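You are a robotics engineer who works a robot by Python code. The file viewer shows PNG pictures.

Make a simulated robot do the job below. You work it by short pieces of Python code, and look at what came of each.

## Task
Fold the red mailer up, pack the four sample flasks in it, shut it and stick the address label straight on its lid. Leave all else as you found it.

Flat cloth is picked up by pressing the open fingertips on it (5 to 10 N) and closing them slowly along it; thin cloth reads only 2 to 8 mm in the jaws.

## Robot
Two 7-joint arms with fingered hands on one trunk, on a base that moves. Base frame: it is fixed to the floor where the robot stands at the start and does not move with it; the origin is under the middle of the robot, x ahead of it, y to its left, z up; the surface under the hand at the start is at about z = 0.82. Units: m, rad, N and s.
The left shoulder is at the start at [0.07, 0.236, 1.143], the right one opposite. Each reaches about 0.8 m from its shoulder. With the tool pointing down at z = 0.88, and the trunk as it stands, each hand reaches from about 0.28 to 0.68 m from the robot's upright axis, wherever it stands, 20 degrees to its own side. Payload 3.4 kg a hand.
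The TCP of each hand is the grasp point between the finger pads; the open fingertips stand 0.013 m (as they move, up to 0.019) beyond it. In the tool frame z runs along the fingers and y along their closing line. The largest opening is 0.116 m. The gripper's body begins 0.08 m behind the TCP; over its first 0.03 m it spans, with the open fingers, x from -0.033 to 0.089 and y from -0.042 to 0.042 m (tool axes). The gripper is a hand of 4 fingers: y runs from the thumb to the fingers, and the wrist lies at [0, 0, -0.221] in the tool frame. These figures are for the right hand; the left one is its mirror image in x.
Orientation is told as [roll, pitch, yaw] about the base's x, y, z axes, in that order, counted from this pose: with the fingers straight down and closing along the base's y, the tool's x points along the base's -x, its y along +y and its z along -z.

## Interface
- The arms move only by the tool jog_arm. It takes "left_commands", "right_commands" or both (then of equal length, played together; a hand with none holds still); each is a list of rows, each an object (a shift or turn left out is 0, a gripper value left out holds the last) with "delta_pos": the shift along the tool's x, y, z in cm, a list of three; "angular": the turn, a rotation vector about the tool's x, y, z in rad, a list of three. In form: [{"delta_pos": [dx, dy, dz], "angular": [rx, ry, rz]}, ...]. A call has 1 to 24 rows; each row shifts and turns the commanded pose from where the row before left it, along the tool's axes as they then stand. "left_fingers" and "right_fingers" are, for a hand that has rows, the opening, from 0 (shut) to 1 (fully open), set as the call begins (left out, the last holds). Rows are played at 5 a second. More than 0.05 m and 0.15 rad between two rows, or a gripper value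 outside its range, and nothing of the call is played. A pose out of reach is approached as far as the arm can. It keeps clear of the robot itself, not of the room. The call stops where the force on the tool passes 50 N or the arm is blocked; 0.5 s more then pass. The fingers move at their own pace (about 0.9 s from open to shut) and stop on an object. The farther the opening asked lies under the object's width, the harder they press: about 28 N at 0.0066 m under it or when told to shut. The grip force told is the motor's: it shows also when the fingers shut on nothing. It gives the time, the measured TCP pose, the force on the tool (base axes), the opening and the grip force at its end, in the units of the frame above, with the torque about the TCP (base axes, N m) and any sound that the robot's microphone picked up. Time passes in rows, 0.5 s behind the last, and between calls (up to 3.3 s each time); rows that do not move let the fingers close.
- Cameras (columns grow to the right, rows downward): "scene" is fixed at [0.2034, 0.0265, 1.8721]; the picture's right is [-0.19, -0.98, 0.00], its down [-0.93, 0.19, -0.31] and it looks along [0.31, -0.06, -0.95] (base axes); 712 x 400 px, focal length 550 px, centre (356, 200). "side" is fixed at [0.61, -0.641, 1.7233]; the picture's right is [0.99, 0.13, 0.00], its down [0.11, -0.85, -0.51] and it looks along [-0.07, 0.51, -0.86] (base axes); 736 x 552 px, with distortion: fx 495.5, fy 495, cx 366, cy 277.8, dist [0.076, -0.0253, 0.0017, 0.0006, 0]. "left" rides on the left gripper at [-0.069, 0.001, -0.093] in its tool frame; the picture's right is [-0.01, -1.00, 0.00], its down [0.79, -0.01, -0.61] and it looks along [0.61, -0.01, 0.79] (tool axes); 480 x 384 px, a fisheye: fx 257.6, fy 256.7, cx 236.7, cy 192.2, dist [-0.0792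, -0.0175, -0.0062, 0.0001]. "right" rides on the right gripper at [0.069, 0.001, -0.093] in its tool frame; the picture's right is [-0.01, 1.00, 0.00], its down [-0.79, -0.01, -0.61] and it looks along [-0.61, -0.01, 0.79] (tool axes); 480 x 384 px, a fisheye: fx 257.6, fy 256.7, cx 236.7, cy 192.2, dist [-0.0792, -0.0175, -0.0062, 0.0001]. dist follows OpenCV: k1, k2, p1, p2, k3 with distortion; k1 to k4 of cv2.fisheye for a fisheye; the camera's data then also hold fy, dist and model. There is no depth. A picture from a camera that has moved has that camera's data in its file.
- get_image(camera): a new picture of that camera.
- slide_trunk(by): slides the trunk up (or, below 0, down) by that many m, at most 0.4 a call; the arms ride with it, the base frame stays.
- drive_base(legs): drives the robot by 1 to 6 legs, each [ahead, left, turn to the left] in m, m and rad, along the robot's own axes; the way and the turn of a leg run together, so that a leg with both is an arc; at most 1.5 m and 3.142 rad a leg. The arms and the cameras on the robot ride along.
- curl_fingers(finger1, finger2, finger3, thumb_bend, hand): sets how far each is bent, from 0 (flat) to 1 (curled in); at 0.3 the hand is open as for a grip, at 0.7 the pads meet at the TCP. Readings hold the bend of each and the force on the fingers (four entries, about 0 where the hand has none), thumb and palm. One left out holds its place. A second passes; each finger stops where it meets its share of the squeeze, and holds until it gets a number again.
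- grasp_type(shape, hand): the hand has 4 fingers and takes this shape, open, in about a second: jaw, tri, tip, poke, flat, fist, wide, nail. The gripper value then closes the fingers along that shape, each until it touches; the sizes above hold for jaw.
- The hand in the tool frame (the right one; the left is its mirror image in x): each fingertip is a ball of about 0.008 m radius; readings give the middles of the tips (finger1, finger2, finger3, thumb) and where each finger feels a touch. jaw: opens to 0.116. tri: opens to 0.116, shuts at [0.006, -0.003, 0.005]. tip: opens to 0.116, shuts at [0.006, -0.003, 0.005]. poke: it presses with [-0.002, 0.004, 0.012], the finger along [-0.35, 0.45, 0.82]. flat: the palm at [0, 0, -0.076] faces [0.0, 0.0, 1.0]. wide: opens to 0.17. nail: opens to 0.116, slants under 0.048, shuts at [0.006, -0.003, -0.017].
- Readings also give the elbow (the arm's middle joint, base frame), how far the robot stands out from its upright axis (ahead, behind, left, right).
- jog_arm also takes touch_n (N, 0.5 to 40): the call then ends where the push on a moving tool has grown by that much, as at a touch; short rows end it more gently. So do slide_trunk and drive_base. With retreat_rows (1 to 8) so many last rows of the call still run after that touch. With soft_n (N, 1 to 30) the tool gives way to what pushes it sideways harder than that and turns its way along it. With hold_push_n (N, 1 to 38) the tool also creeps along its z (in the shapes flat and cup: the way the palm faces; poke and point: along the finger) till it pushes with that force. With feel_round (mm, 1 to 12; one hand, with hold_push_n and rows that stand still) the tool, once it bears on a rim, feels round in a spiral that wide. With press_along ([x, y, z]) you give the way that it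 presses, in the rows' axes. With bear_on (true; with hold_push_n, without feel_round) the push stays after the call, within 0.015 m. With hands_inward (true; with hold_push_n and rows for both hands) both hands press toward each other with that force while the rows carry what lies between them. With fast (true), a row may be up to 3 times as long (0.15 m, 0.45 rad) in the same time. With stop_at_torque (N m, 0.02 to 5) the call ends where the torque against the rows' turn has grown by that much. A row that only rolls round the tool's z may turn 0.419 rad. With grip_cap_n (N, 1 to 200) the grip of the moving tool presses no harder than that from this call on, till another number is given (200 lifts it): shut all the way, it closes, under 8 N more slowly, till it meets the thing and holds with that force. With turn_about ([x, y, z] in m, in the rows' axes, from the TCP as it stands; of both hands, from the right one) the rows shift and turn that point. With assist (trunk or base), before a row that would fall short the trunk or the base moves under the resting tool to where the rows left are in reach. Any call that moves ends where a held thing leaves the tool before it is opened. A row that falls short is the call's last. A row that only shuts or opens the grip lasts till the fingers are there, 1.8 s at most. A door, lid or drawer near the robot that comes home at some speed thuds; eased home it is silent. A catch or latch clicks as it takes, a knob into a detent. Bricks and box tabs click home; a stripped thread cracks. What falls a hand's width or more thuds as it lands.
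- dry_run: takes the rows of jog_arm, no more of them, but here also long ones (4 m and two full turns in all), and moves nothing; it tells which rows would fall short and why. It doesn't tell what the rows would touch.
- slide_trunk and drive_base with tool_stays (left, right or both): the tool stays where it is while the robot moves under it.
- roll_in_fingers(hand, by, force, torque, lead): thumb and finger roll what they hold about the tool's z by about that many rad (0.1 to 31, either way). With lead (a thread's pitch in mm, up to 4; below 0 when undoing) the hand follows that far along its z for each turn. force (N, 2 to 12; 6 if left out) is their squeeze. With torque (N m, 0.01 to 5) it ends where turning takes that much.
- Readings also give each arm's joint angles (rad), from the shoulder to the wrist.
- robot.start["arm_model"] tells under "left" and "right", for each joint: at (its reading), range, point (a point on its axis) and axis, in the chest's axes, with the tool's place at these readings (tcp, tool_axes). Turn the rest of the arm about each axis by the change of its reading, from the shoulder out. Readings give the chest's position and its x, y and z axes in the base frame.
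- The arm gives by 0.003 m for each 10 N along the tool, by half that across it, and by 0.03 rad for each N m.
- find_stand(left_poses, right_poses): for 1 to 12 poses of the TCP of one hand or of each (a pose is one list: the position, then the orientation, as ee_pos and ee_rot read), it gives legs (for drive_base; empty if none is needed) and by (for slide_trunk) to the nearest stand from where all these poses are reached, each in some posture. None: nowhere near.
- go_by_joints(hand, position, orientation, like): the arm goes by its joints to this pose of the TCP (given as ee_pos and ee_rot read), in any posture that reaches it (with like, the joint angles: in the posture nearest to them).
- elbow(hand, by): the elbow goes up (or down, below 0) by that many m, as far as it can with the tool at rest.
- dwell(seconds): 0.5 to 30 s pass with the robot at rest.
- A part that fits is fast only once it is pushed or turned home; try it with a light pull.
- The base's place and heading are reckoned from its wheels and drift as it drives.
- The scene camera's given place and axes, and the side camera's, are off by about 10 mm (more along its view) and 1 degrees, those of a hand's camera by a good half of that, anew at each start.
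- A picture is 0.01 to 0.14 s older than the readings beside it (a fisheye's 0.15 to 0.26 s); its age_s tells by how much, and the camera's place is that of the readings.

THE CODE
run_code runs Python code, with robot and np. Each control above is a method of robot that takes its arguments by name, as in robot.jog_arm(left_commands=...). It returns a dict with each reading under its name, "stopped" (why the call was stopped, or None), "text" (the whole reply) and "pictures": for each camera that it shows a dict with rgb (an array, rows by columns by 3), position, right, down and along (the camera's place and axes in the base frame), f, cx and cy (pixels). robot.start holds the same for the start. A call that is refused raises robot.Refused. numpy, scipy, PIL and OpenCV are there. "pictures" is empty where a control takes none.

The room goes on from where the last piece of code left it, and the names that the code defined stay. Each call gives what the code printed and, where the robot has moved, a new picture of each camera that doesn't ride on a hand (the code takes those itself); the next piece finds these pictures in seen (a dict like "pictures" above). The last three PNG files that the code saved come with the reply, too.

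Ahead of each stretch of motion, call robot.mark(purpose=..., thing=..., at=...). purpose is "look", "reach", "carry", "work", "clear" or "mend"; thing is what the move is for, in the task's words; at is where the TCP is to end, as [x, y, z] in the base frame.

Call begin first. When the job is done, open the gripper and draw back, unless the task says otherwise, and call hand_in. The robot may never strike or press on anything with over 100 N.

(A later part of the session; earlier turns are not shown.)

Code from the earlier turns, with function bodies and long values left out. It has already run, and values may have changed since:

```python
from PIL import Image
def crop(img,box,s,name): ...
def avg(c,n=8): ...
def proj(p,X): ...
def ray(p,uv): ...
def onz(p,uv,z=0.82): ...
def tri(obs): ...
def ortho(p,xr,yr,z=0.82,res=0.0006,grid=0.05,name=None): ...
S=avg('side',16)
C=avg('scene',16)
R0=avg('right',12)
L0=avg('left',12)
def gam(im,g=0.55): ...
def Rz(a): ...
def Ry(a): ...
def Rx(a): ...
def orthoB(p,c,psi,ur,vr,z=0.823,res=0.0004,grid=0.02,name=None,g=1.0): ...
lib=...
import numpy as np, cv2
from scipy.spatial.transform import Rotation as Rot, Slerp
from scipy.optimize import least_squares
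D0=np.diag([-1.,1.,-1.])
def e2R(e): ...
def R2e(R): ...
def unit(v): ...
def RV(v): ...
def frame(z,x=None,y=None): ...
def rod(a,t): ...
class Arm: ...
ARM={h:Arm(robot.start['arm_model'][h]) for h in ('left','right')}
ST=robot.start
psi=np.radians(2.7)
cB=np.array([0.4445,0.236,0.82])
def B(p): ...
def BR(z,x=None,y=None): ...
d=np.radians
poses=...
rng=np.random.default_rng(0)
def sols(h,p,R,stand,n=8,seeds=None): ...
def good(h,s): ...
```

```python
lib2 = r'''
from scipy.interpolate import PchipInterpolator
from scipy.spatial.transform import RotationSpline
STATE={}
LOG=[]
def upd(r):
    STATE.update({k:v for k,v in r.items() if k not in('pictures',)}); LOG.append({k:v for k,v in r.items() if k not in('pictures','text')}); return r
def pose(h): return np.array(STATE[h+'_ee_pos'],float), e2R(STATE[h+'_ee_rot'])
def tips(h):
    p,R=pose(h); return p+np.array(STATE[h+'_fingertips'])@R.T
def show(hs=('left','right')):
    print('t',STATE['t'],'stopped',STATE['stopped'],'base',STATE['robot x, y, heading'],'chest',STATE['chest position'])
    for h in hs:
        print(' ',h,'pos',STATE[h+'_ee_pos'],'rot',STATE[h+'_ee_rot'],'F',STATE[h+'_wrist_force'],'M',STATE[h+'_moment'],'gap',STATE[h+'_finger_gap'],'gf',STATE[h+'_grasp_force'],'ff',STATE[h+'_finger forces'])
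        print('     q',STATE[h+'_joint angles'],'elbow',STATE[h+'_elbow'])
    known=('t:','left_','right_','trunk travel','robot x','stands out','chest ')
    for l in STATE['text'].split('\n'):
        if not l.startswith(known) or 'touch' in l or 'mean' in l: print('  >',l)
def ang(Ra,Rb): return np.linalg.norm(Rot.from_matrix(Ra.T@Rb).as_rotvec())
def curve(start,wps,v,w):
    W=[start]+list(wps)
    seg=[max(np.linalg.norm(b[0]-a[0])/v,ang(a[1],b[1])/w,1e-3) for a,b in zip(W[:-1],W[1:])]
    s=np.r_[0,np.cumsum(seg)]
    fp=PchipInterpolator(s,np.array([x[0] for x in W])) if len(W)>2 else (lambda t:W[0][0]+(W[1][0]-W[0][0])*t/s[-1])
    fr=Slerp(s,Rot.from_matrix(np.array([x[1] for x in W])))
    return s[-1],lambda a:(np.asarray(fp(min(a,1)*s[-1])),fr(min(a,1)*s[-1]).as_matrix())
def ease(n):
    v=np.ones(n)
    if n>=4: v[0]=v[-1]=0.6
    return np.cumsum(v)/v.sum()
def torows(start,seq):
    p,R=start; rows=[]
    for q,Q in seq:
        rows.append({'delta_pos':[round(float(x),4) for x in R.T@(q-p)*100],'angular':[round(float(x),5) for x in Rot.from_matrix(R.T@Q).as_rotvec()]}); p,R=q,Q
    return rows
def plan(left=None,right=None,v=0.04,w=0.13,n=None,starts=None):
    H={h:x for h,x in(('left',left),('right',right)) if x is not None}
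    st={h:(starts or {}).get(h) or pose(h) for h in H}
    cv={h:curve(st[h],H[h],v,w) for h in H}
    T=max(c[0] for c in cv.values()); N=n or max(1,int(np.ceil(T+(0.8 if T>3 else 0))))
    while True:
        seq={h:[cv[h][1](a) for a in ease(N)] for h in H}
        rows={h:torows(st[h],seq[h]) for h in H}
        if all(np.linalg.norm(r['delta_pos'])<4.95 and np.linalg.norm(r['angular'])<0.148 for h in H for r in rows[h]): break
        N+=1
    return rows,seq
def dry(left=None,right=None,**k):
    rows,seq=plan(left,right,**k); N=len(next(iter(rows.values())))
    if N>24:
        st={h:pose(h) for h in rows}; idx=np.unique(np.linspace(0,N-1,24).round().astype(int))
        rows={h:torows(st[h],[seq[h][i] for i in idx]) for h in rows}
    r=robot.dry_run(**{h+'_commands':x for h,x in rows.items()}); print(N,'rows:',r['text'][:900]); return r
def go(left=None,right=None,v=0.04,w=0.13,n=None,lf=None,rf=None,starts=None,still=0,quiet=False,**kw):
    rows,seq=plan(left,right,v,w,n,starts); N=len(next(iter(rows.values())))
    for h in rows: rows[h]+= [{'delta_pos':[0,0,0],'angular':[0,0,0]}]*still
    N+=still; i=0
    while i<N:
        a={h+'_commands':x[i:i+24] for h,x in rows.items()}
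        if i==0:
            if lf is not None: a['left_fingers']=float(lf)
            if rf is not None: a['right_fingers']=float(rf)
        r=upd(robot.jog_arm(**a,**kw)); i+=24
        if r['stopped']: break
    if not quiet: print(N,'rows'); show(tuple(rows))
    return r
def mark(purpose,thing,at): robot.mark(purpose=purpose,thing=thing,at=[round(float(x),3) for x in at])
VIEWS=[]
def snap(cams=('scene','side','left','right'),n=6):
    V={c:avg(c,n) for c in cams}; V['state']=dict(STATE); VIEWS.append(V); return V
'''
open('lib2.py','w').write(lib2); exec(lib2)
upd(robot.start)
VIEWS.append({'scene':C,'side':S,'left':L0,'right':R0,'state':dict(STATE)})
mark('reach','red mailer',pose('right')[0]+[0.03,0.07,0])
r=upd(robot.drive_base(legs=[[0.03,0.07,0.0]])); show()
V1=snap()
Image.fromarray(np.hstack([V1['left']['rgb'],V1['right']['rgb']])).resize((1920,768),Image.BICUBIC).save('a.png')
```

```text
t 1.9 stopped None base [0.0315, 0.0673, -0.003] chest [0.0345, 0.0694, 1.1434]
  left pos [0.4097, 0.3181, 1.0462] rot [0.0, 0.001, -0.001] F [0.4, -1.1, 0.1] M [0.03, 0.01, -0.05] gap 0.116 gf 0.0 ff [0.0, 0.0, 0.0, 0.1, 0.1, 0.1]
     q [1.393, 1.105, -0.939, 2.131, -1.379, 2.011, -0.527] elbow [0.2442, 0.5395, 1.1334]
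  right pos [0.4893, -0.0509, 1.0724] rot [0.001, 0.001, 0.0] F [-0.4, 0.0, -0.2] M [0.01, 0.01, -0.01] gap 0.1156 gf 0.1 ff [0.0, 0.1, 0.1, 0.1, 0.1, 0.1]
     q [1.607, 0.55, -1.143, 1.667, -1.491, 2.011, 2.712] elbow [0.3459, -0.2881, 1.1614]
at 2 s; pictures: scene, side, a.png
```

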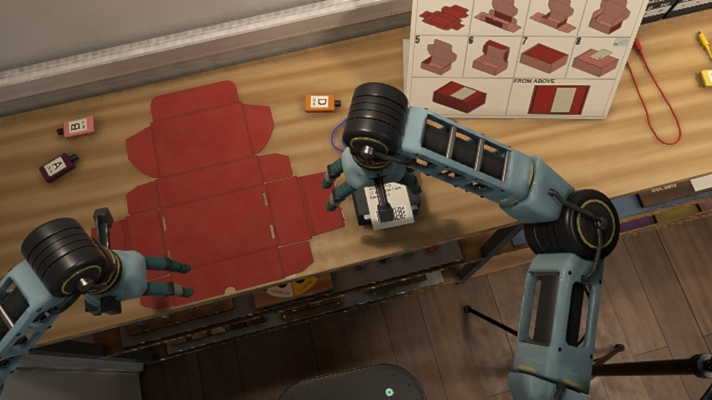

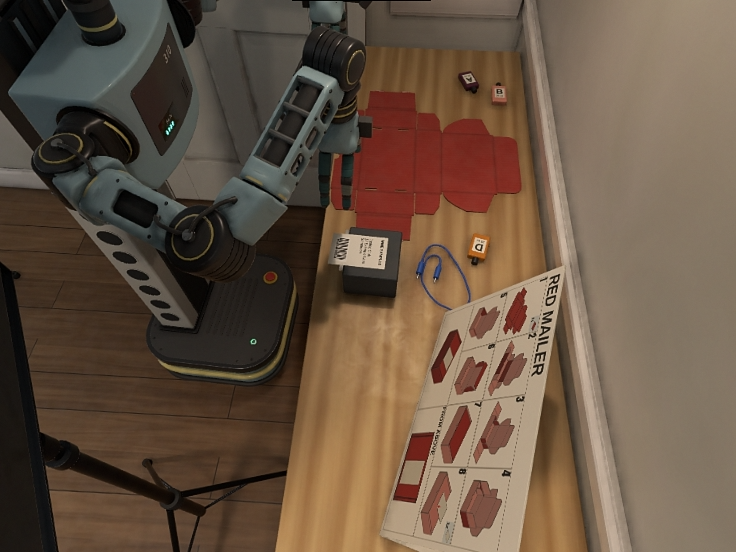

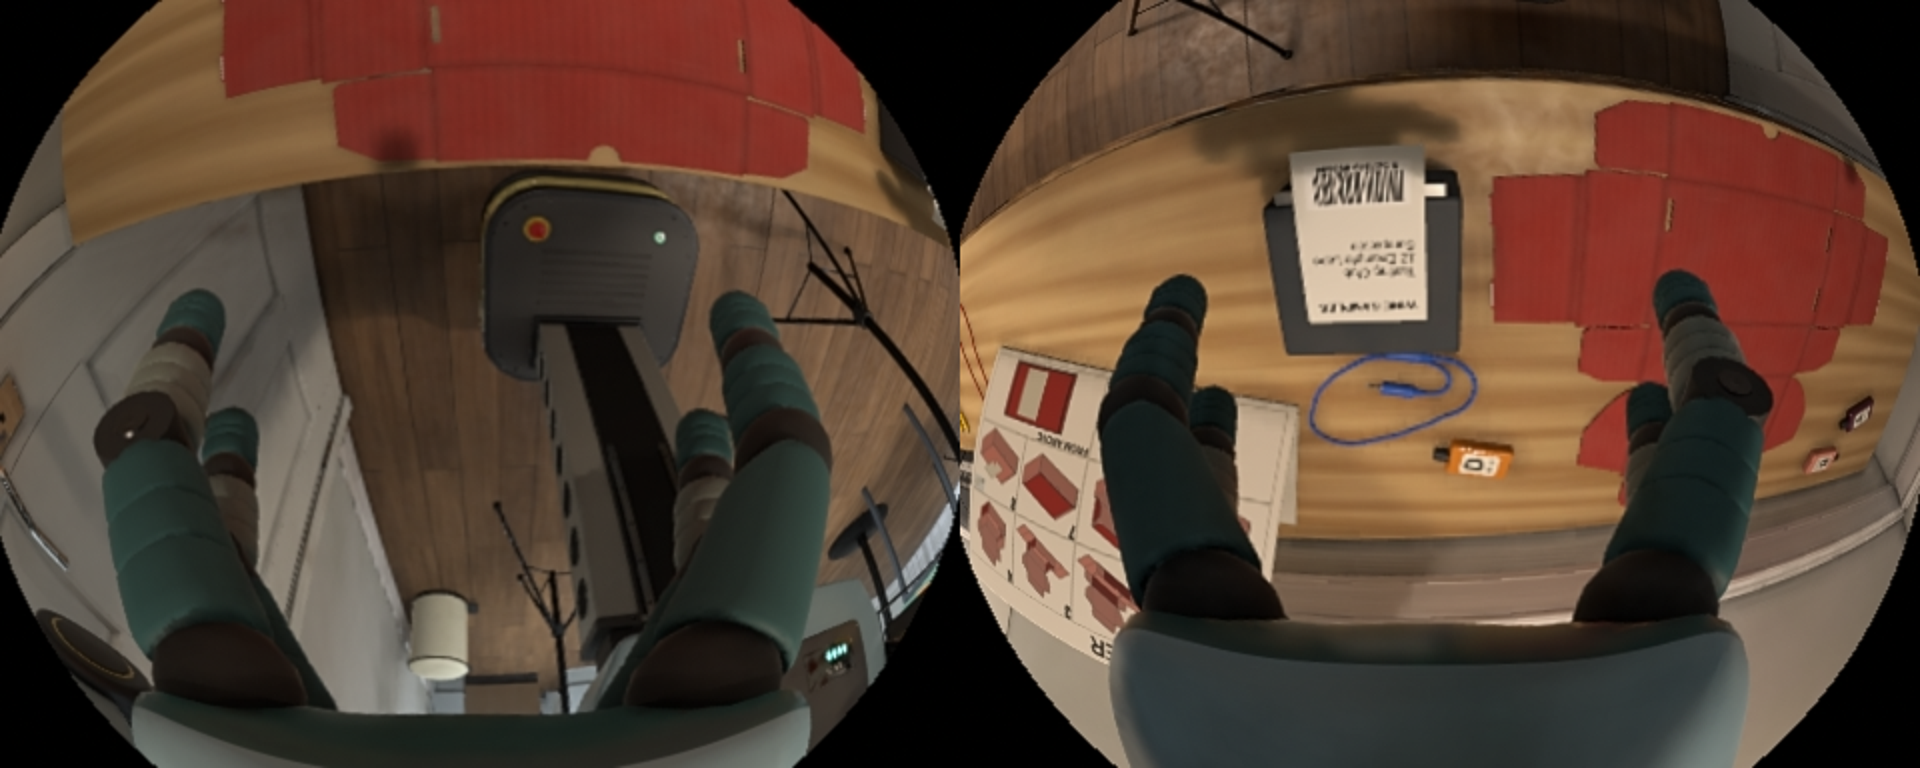

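```python
L1=V1['left']
a=cv2.resize(gam(L0['rgb'][90:330,0:90],0.6),None,fx=5,fy=5,interpolation=cv2.INTER_CUBIC)
b=cv2.resize(gam(L1['rgb'][90:330,0:90],0.6),None,fx=5,fy=5,interpolation=cv2.INTER_CUBIC)
Image.fromarray(np.hstack([a,b])).save('a.png')
def ony(p,uv,y):
    w=ray(p,uv); o=np.asarray(p['position']); return o+w*(y-o[1])/w[1]
for uv in [(33,283),(2,240),(5,190),(5,222),(10,205)]:
    print(uv,ony(L1,uv,0.70).round(3),ony(L1,uv,0.65).round(3))
print(tri([(L0,(9,263)),(L1,(33,283))]))
print('door panel corner',tri([(L0,(122,141)),(L1,(138,157))]),tri([(L0,(24,171)),(L1,(43,181))]))
print('door foot',tri([(L0,(161,194)),(L1,(173,198))]))
crop(gam(S['rgb'],0.6),(150,0,550,220),4,'b.png')
```

```text
(33, 283) [0.157 0.7   1.006] [0.199 0.65  1.023]
(2, 240) [0.278 0.7   1.01 ] [0.305 0.65  1.027]
(5, 190) [0.33  0.7   0.943] [0.35  0.65  0.969]
(5, 222) [0.291 0.7   0.979] [0.315 0.65  1.   ]
(10, 205) [0.3   0.7   0.946] [0.324 0.65  0.971]
[0.19139044 0.65959357 1.01966138]
door panel corner [0.16144863 0.57701924 0.54949527] [0.2487211  0.73279266 0.80345926]
door foot [-0.42327491  0.67501463  0.01850415]
at 2 s; pictures: a.png, b.png
```

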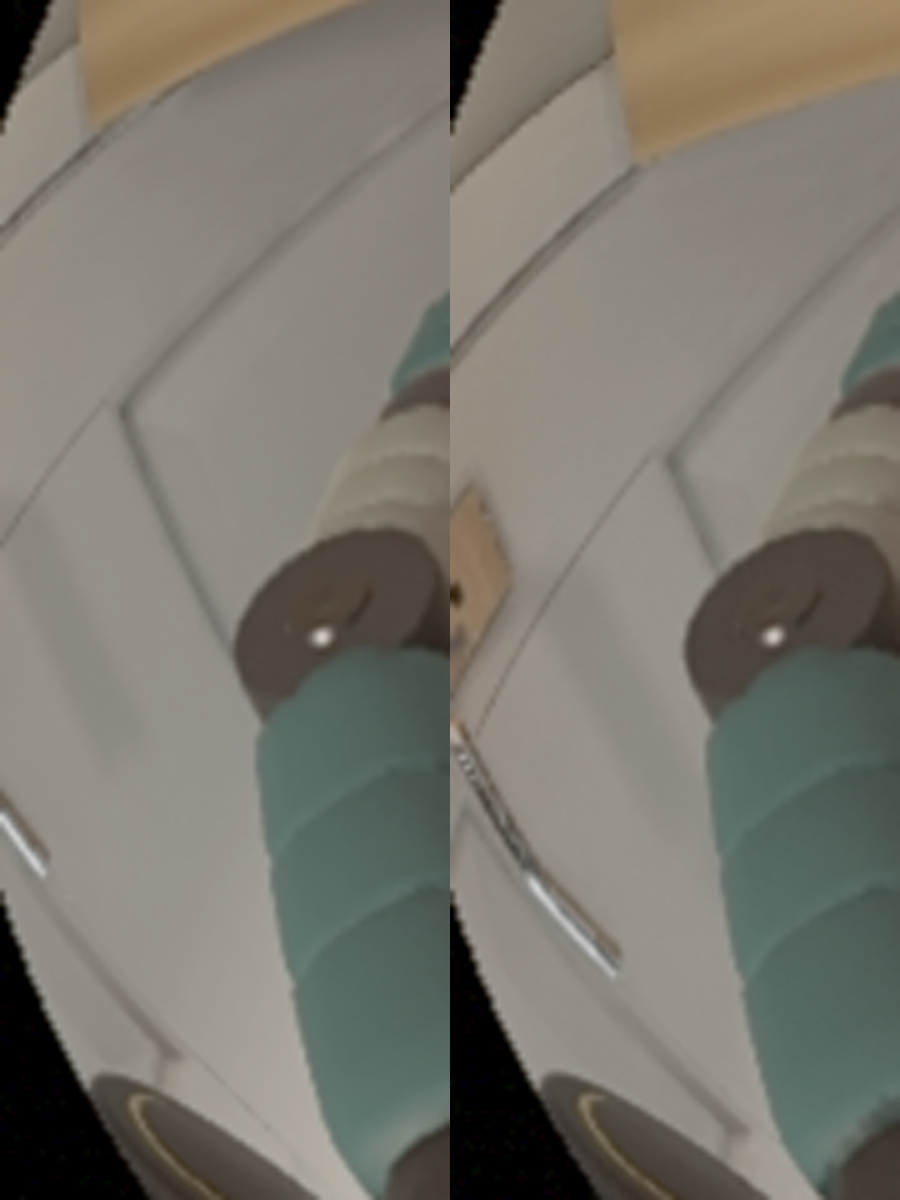

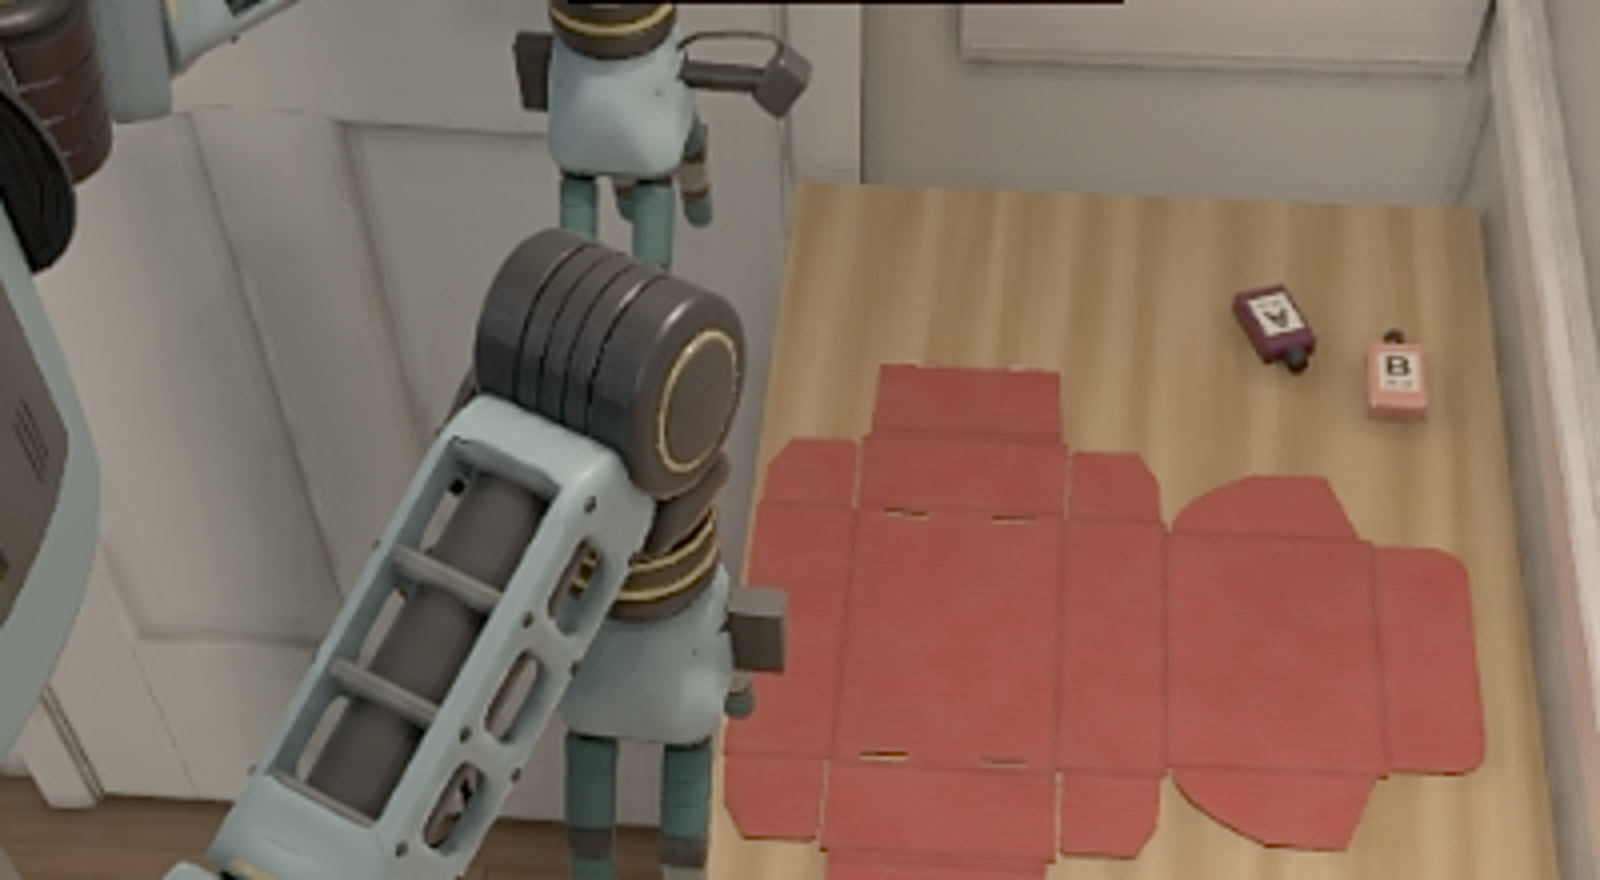

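```python
def tcp_for(pt,R,loc): return np.asarray(pt)-R@np.asarray(loc,float)
psi=np.radians(2.7); cB0=np.array([0.5445,0.2405,0.82]); cB=cB0+Rz(psi)@np.array([-0.107,0,0])
RH=BR((np.sin(d(20)),0,-np.cos(d(20))),x=(0,-1,0))
pr=tcp_for(cB0+Rz(psi)@np.array([-0.056,0,0.06]),RH,(0,0.008,0.005))
RL=BR((0.15,-0.7,-0.7),x=(-1,0,0))
pl=B((0.10,0.19,0.09))
p0,R0_=pose('right')
print(pr,pl)
dry(left=[(pl,RL)],right=[(pr,RH)]);
```

```text
[0.49436316 0.23813561 0.88743462] [0.52855755 0.42995933 0.91      ]
14 rows: every row is in reach
left fingertips at the last pose, as now bent (base frame): [[0.544, 0.476, 0.862], [0.507, 0.47, 0.858], [0.511, 0.377, 0.952], [0.548, 0.382, 0.956]]
right fingertips at the last pose, as now bent (base frame): [[0.434, 0.215, 0.861], [0.432, 0.253, 0.861], [0.556, 0.259, 0.906], [0.558, 0.221, 0.906]]
at 2 s; pictures: scene, side
```

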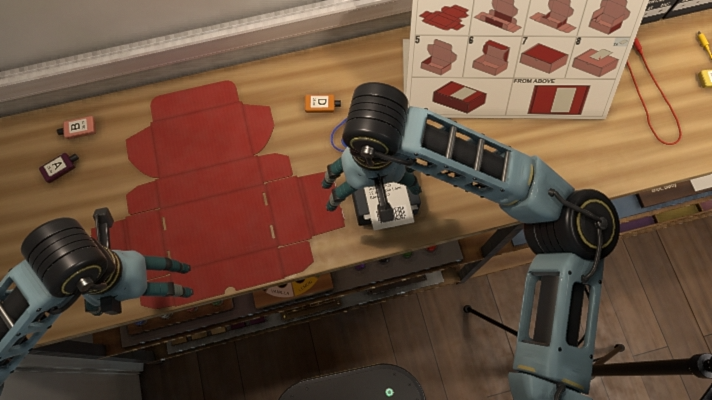

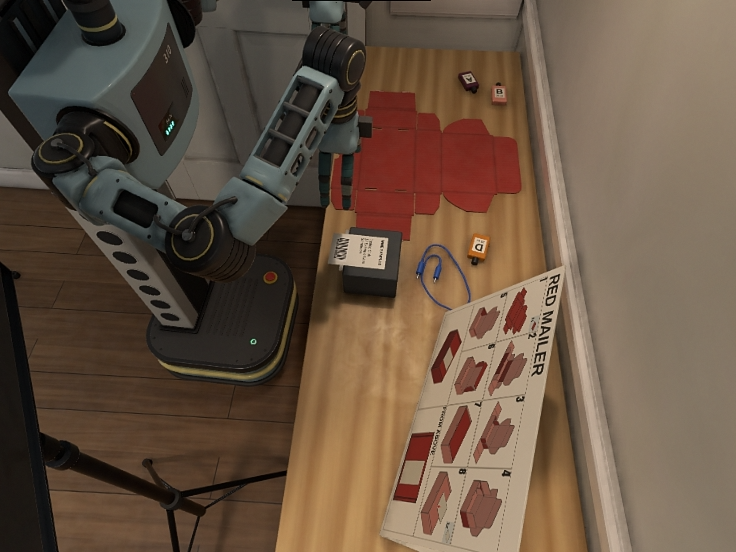

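```python
pl=B((0.10,0.185,0.10))
mark('reach','red mailer',pr)
go(left=[(pl,RL)],right=[(pr,RH)],lf=0.6,rf=0.0)
V2=snap()
def hands(V,name='a.png',s=2,g=0.8):
    im=np.hstack([gam(V[c]['rgb'],g) for c in('left','right')]); Image.fromarray(cv2.resize(im,None,fx=s,fy=s,interpolation=cv2.INTER_CUBIC)).save(name)
hands(V2); print(STATE['left_fingertips'],STATE['right_fingertips'])
```

```text
14 rows
t 6.1 stopped None base [0.0315, 0.0673, -0.003] chest [0.0337, 0.0723, 1.1411]
  left pos [0.5277, 0.4243, 0.9195] rot [-0.788, -0.102, 0.158] F [0.1, 0.8, -0.1] M [-0.02, 0.02, -0.01] gap 0.0704 gf 0.0 ff [0.0, 0.0, 0.0, 0.0, 0.0, 0.0]
     q [0.99, 1.342, -1.063, 1.436, -0.908, 1.283, -1.541] elbow [0.1798, 0.5639, 1.1037]
  right pos [0.4923, 0.2364, 0.8872] rot [-0.35, 0.003, 1.61] F [0.3, 0.5, 0.1] M [-0.04, 0.0, -0.03] gap 0.0005 gf 0.0 ff [0.0, 0.0, 0.0, 0.0, 0.1, 0.0]
     q [1.581, -0.276, -1.728, 1.204, -1.861, 1.386, 1.492] elbow [0.3582, -0.0636, 1.1372]
  > left joints allow a turn about the tool's z of: [1.396, -4.538]
  > right joints allow a turn about the tool's z of: [1.571, -4.363]
[[-0.0191, 0.0418, 0.0051], [0.0194, 0.0415, 0.0048], [0.0188, -0.042, 0.0057], [-0.0185, -0.0436, 0.0041]] [[0.0196, 0.0132, 0.0053], [-0.019, 0.0131, 0.0055], [-0.0192, -0.0132, 0.0055], [0.0191, -0.0056, 0.005]]
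at 6 s; pictures: scene, side, a.png
```

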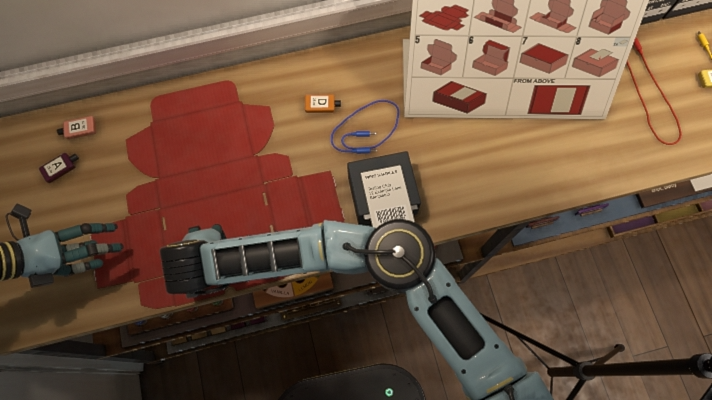

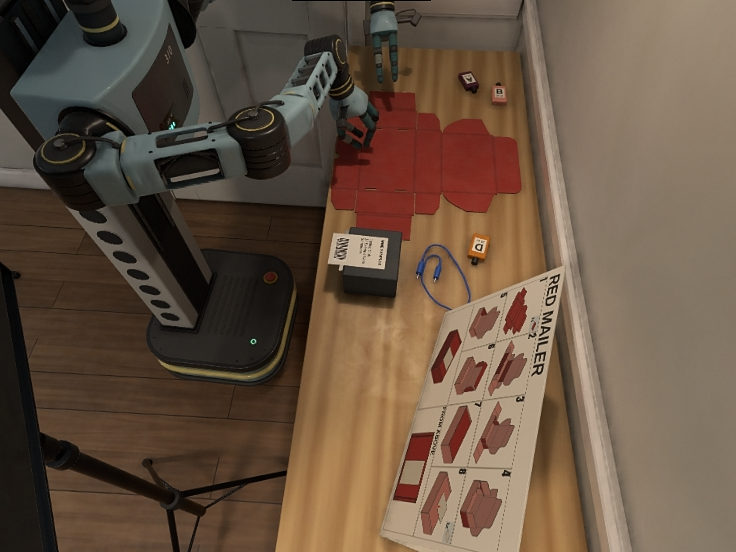

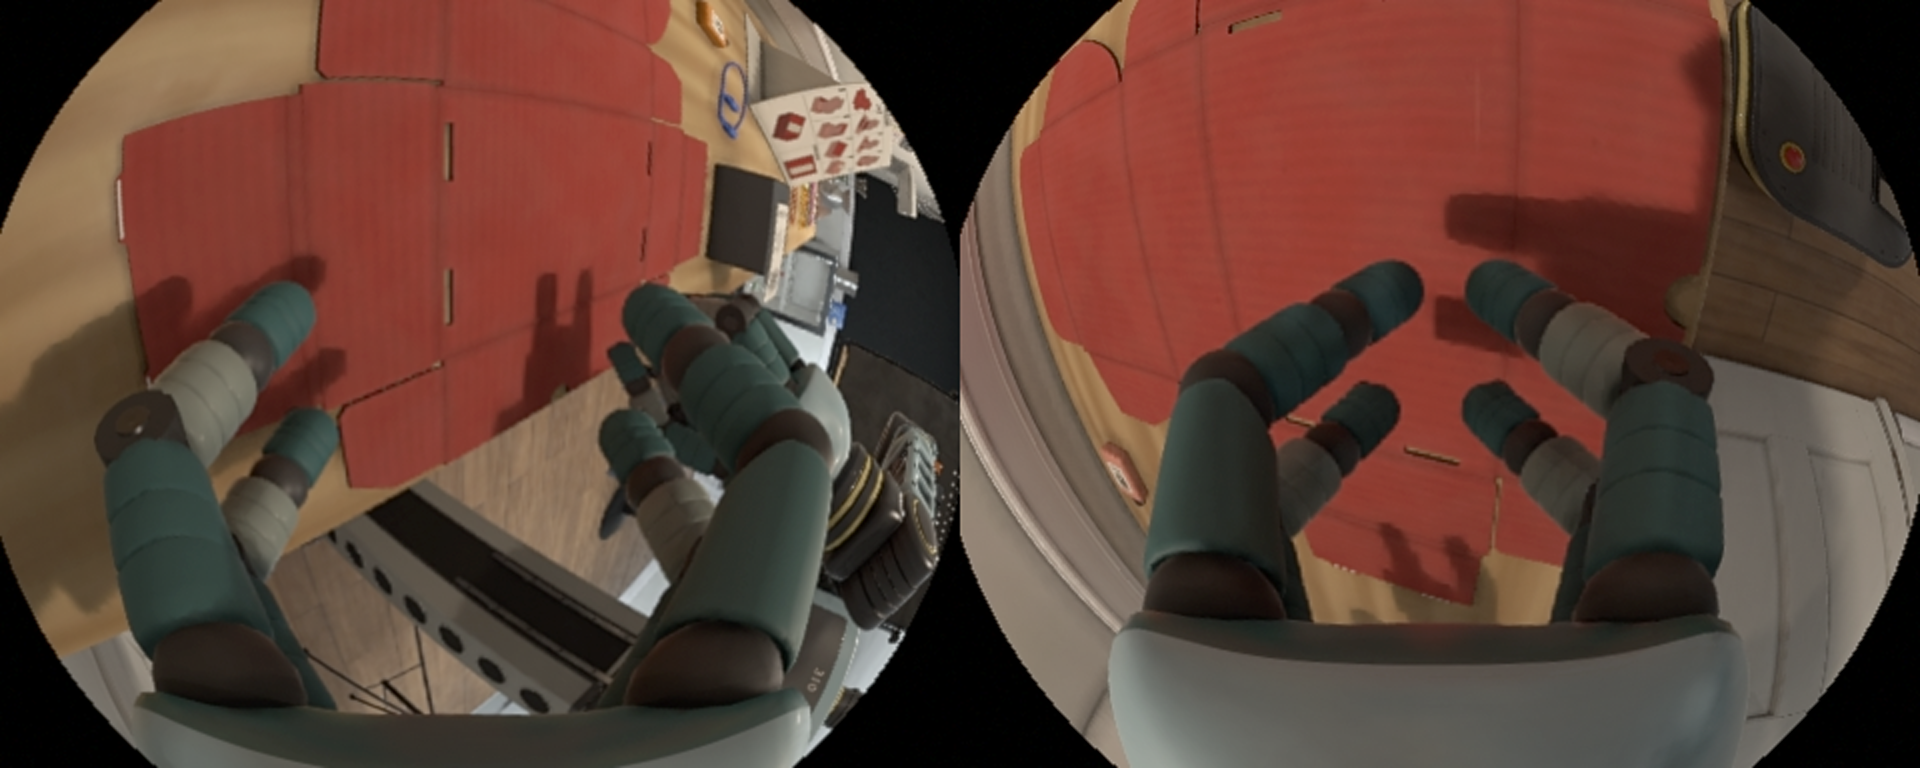

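```python
def fingerpts(V,h,uvs,xp):
    st=V['state']; p=np.array(st[h+'_ee_pos']); R=e2R(st[h+'_ee_rot']); cam=V[h]
    o=R.T@(np.array(cam['position'])-p); out=[]
    for uv in uvs:
        w=R.T@ray(cam,uv); out.append(o+w*(xp-o[0])/w[0])
    return np.array(out).round(4)
print('right shut',fingerpts(V2,'right',[((a-960)/2,b/2) for a,b in [(1215,605),(1228,400),(1337,320),(1395,288),(1653,605),(1660,395),(1545,320),(1495,288)]],0.019))
print('left .6',fingerpts(V2,'left',[(a/2,b/2) for a,b in [(228,685),(152,450),(243,355),(285,312),(708,685),(778,450),(695,358),(653,313)]],-0.019))
print('left 1',fingerpts(V1,'left',[(a/2,b/2) for a,b in [(228,685),(152,450),(183,360),(198,317),(708,685),(778,450),(752,360),(738,318)]],-0.019))
crop(gam(V2['side']['rgb'],0.7),(300,0,440,170),7,'a.png')
crop(gam(V2['scene']['rgb'],0.7),(0,190,240,320),6,'b.png')
```

```text
right shut [[ 0.019  -0.0259 -0.0678]
 [ 0.019  -0.0351 -0.029 ]
 [ 0.019  -0.0196 -0.0031]
 [ 0.019  -0.0087  0.0108]
 [ 0.019   0.0257 -0.068 ]
 [ 0.019   0.0393 -0.0284]
 [ 0.019   0.0226 -0.0036]
 [ 0.019   0.0137  0.0106]]
left .6 [[-0.019   0.026  -0.0814]
 [-0.019   0.0514 -0.0467]
 [-0.019   0.0433 -0.0202]
 [-0.019   0.0396 -0.0042]
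 [-0.019  -0.0244 -0.081 ]
 [-0.019  -0.048  -0.0457]
 [-0.019  -0.0411 -0.0204]
 [-0.019  -0.0375 -0.0038]]
left 1 [[-0.019   0.0264 -0.0805]
 [-0.019   0.052  -0.0454]
 [-0.019   0.0579 -0.0201]
 [-0.019   0.0629 -0.0028]
 [-0.019  -0.0246 -0.08  ]
 [-0.019  -0.0486 -0.0442]
 [-0.019  -0.0553 -0.0186]
 [-0.019  -0.0601 -0.0015]]
at 6 s; pictures: a.png, b.png
```

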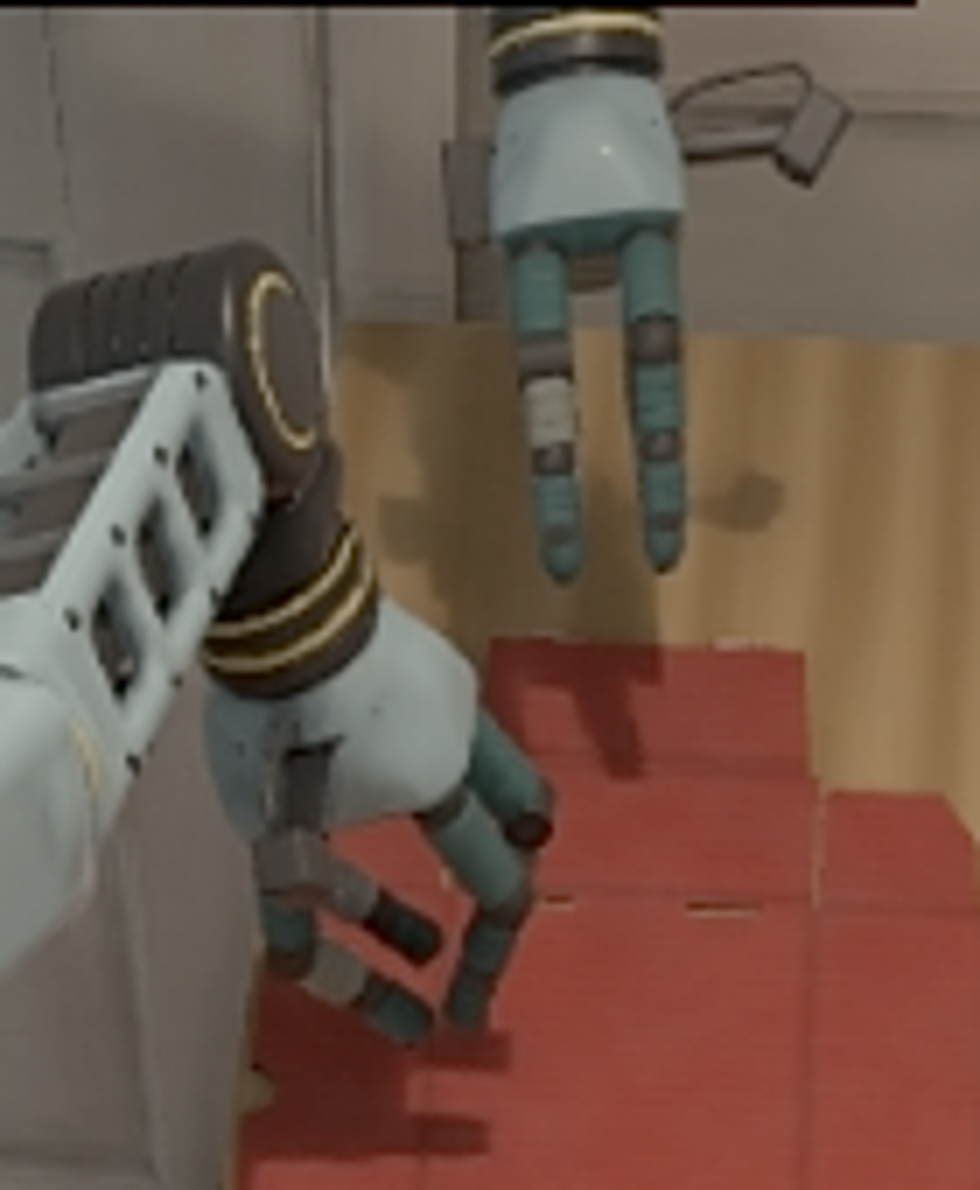

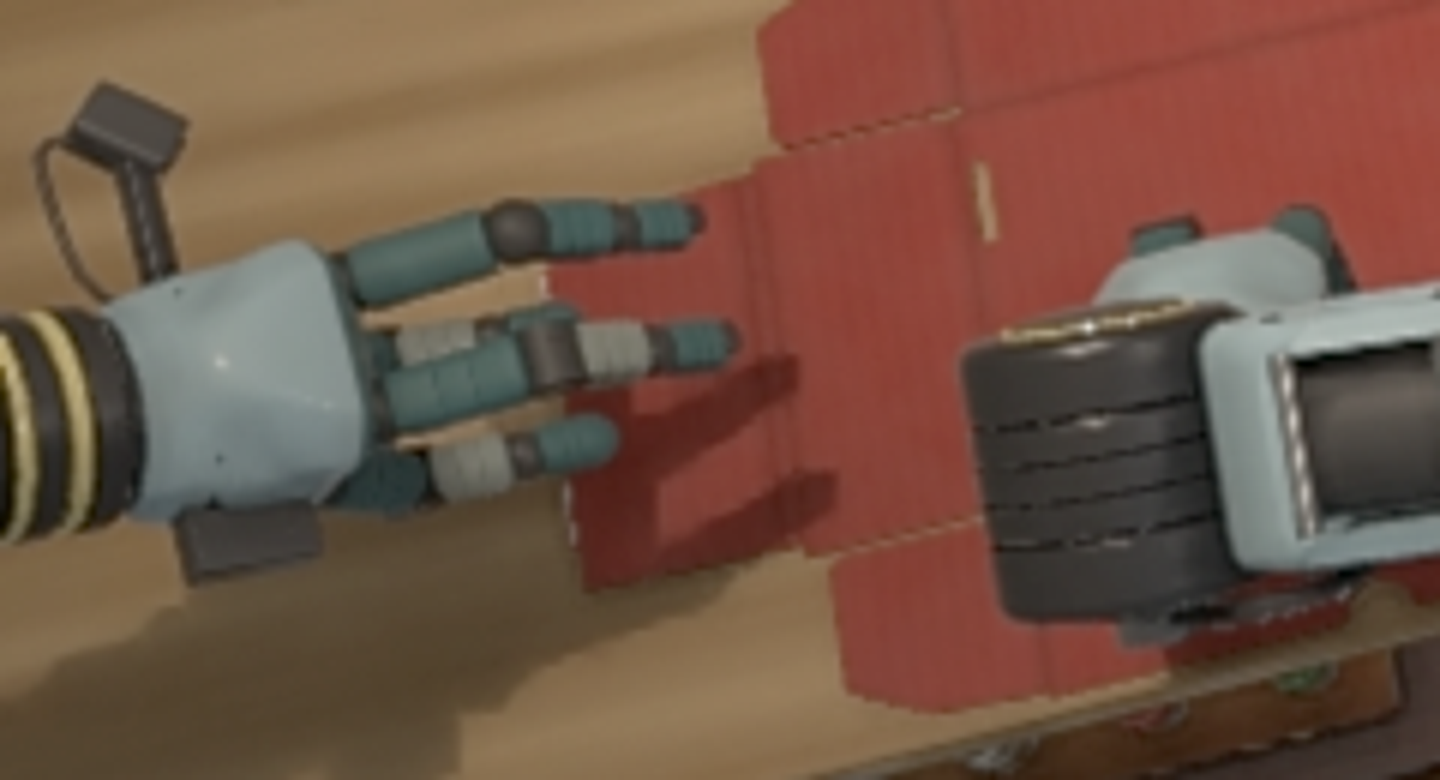

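```python
from scipy.ndimage import map_coordinates, gaussian_filter
def corr(p,x):
    q=dict(p); M=np.stack([p['right'],p['down'],p['along']],1).astype(float)
    U,_,Vt=np.linalg.svd(M); M=U@Vt
    q['position']=np.asarray(p['position'])+M@x[:3]; M2=M@RV(x[3:6])
    q['right'],q['down'],q['along']=M2.T; return q
CAL={c:np.zeros(6) for c in('scene','side','left','right')}
def cam(V,c): return corr(V[c],CAL[c])
# half outline, straight pieces: (u0,v0,u1,v1) mm, outward normal to the right of travel
segs=np.array([(-132,15,-132,100),(-128,146,-115,165),(-108,168,-76,168),(-61.5,185,-59,240),(-15,244,15,244),(59,240,61.5,185),(76,168,108,168),(115,165,128,146),(195,153.5,230,153.5),(237,148,253,103),(268,93,298,93),(320,70,320,0)],float)/1000
cen=np.array([0.05,0])
def samples(off):
    Pts=[];Ns=[];Id=[]
    for i,(a,b,c,e) in enumerate(segs):
        t=unit([c-a,e-b]); nn=np.array([-t[1],t[0]])
        m=max(3,int(np.hypot(c-a,e-b)/0.007))
        for s in np.linspace(0,1,m):
            q=np.array([a+(c-a)*s,b+(e-b)*s])+nn*(off[i,0]*(1-s)+off[i,1]*s)
            for sg in(1,-1): Pts.append(q*[1,sg]); Ns.append(nn*[1,sg]); Id.append(i)
    return np.array(Pts),np.array(Ns),np.array(Id)
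def redness(rgb):
    f=rgb.astype(float)+4; return (f[...,0]-f[...,1])/f.sum(-1)
obsV=[(VIEWS[0],'scene'),(VIEWS[0],'side'),(V1,'scene'),(VIEWS[0],'left'),(VIEWS[0],'right'),(V1,'left'),(V1,'right'),(V2,'left'),(V2,'right')]
names=['scene','side','left','right']
def unpack(x): return {c:x[6*i:6*i+6] for i,c in enumerate(names)},x[24:28],x[28:].reshape(-1,2)
def world(Pts,Ns,bp,campos):
    R2=Rz(bp[2])[:2,:2]; W=Pts@R2.T+bp[:2]; N=Ns@R2.T
    facing=((campos[:2]-W)*N).sum(1)>0
    return np.c_[W,np.where(facing,bp[3]-0.002,bp[3])],np.c_[N,np.zeros(len(N))]
def detect(x,rad):
    cal,bp,off=unpack(x); Pts,Ns,Id=samples(off); out=[]
    for V,c in obsV:
        p=corr(V[c],cal[c]); W,N=world(Pts,Ns,bp,p['position']); rd=gaussian_filter(redness(V[c]['rgb']),0.5); rgb=V[c]['rgb'].astype(float)
        ts=np.linspace(-rad,rad,61); idx=[];uvs=[]
        for k in range(len(W)):
            uv=proj(p,W[k]+ts[:,None]*N[k])
            if uv.min()<2 or uv[:,0].max()>rd.shape[1]-3 or uv[:,1].max()>rd.shape[0]-3: continue
            pr_=map_coordinates(rd,[uv[:,1],uv[:,0]],order=1)
            hi=pr_[:6].mean(); lo=pr_[-6:].mean()
            if hi<0.3 or not(0.05<lo<0.17) or rgb[int(uv[-1,1]),int(uv[-1,0])].sum()<150: continue
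            j=np.argmax(pr_<(hi+lo)/2*0.9)
            if j<1: continue
            f=(pr_[j-1]-(hi+lo)/2*0.9)/(pr_[j-1]-pr_[j]); idx.append(k); uvs.append(uv[j-1]+f*(uv[j]-uv[j-1]))
        out.append((np.array(idx,int),np.array(uvs)))
    return out
def resid(x,det):
    cal,bp,off=unpack(x); Pts,Ns,Id=samples(off); r=[]
    for (V,c),(idx,uvs) in zip(obsV,det):
        if len(idx)==0: continue
        p=corr(V[c],cal[c]); W,N=world(Pts[idx],Ns[idx],bp,p['position']); T=np.cross(N,[0,0,1])
        a=proj(p,W); b=proj(p,W+0.001*T); t=(b-a)/np.linalg.norm(b-a,axis=1)[:,None]
        r.append(((uvs-a)*np.c_[-t[:,1],t[:,0]]).sum(1)/0.8)
    pri=[np.r_[cal[c][:3]/(0.008 if c in('scene','side') else 0.004),cal[c][3:]/(0.014 if c in('scene','side') else 0.008)] for c in names]
    return np.concatenate(r+pri+[off.ravel()/0.002,[(bp[3]-0.823)/0.004]])
x=np.r_[np.zeros(24),0.545,0.2405,d(2.7),0.823,np.zeros(len(segs)*2)]
for rad in(0.022,0.015,0.009,0.007):
    det=detect(x,rad); s=least_squares(resid,x,args=(det,),loss='soft_l1',x_scale=0.001); x=s.x
    print(rad,[len(i) for i,_ in det],np.sqrt(np.mean(s.fun**2)).round(3),x[24:28].round(4))
cal,bp,off=unpack(x); xfit=x
for c in names: print(c,cal[c].round(4))
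print((off*1000).round(1).tolist()); print(np.sqrt(np.diag(np.linalg.inv(s.jac.T@s.jac)))[24:28])
CAL={c:cal[c].copy() for c in names}
orthoB(cam(V2,'left'),bp[:2],bp[2],(-0.16,0.20),(-0.28,0.28),z=bp[3],name='a.png',g=0.7)
orthoB(cam(V2,'right'),bp[:2],bp[2],(-0.16,0.20),(-0.2,0.28),z=bp[3],name='b.png',g=0.7)
orthoB(cam(V1,'scene'),bp[:2],bp[2],(-0.16,0.34),(-0.28,0.28),z=bp[3],name='c.png',g=0.7);
```

```text
0.022 [98, 102, 88, 36, 25, 38, 49, 47, 48] 0.501 [0.5528 0.238  0.048  0.8209]
0.015 [98, 104, 92, 39, 66, 47, 84, 56, 61] 0.294 [0.5525 0.2378 0.049  0.821 ]
0.009 [96, 115, 90, 40, 73, 46, 85, 59, 64] 0.311 [0.552  0.2374 0.0486 0.8207]
0.007 [98, 115, 100, 40, 80, 45, 81, 57, 62] 0.301 [0.5521 0.2373 0.0485 0.8206]
scene [-0.0001 -0.011   0.0132 -0.0025 -0.0016  0.0091]
side [-0.0039  0.0002 -0.0028 -0.0013  0.0049  0.0094]
left [ 0.0014 -0.0046  0.0009  0.0072  0.0051  0.0085]
right [ 0.0011  0.0004 -0.0093 -0.0076  0.0045  0.0011]
[[-1.3, -0.4], [-3.0, -0.7], [-0.6, -0.6], [1.7, 1.5], [-1.0, -1.1], [1.6, 1.7], [-1.0, -0.7], [-0.3, -3.1], [-0.6, -0.7], [-0.7, -0.5], [-0.5, -0.7], [-0.4, -0.3]]
[0.00096847 0.00054989 0.00282846 0.00086366]
at 6 s; pictures: a.png, b.png, c.png
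```

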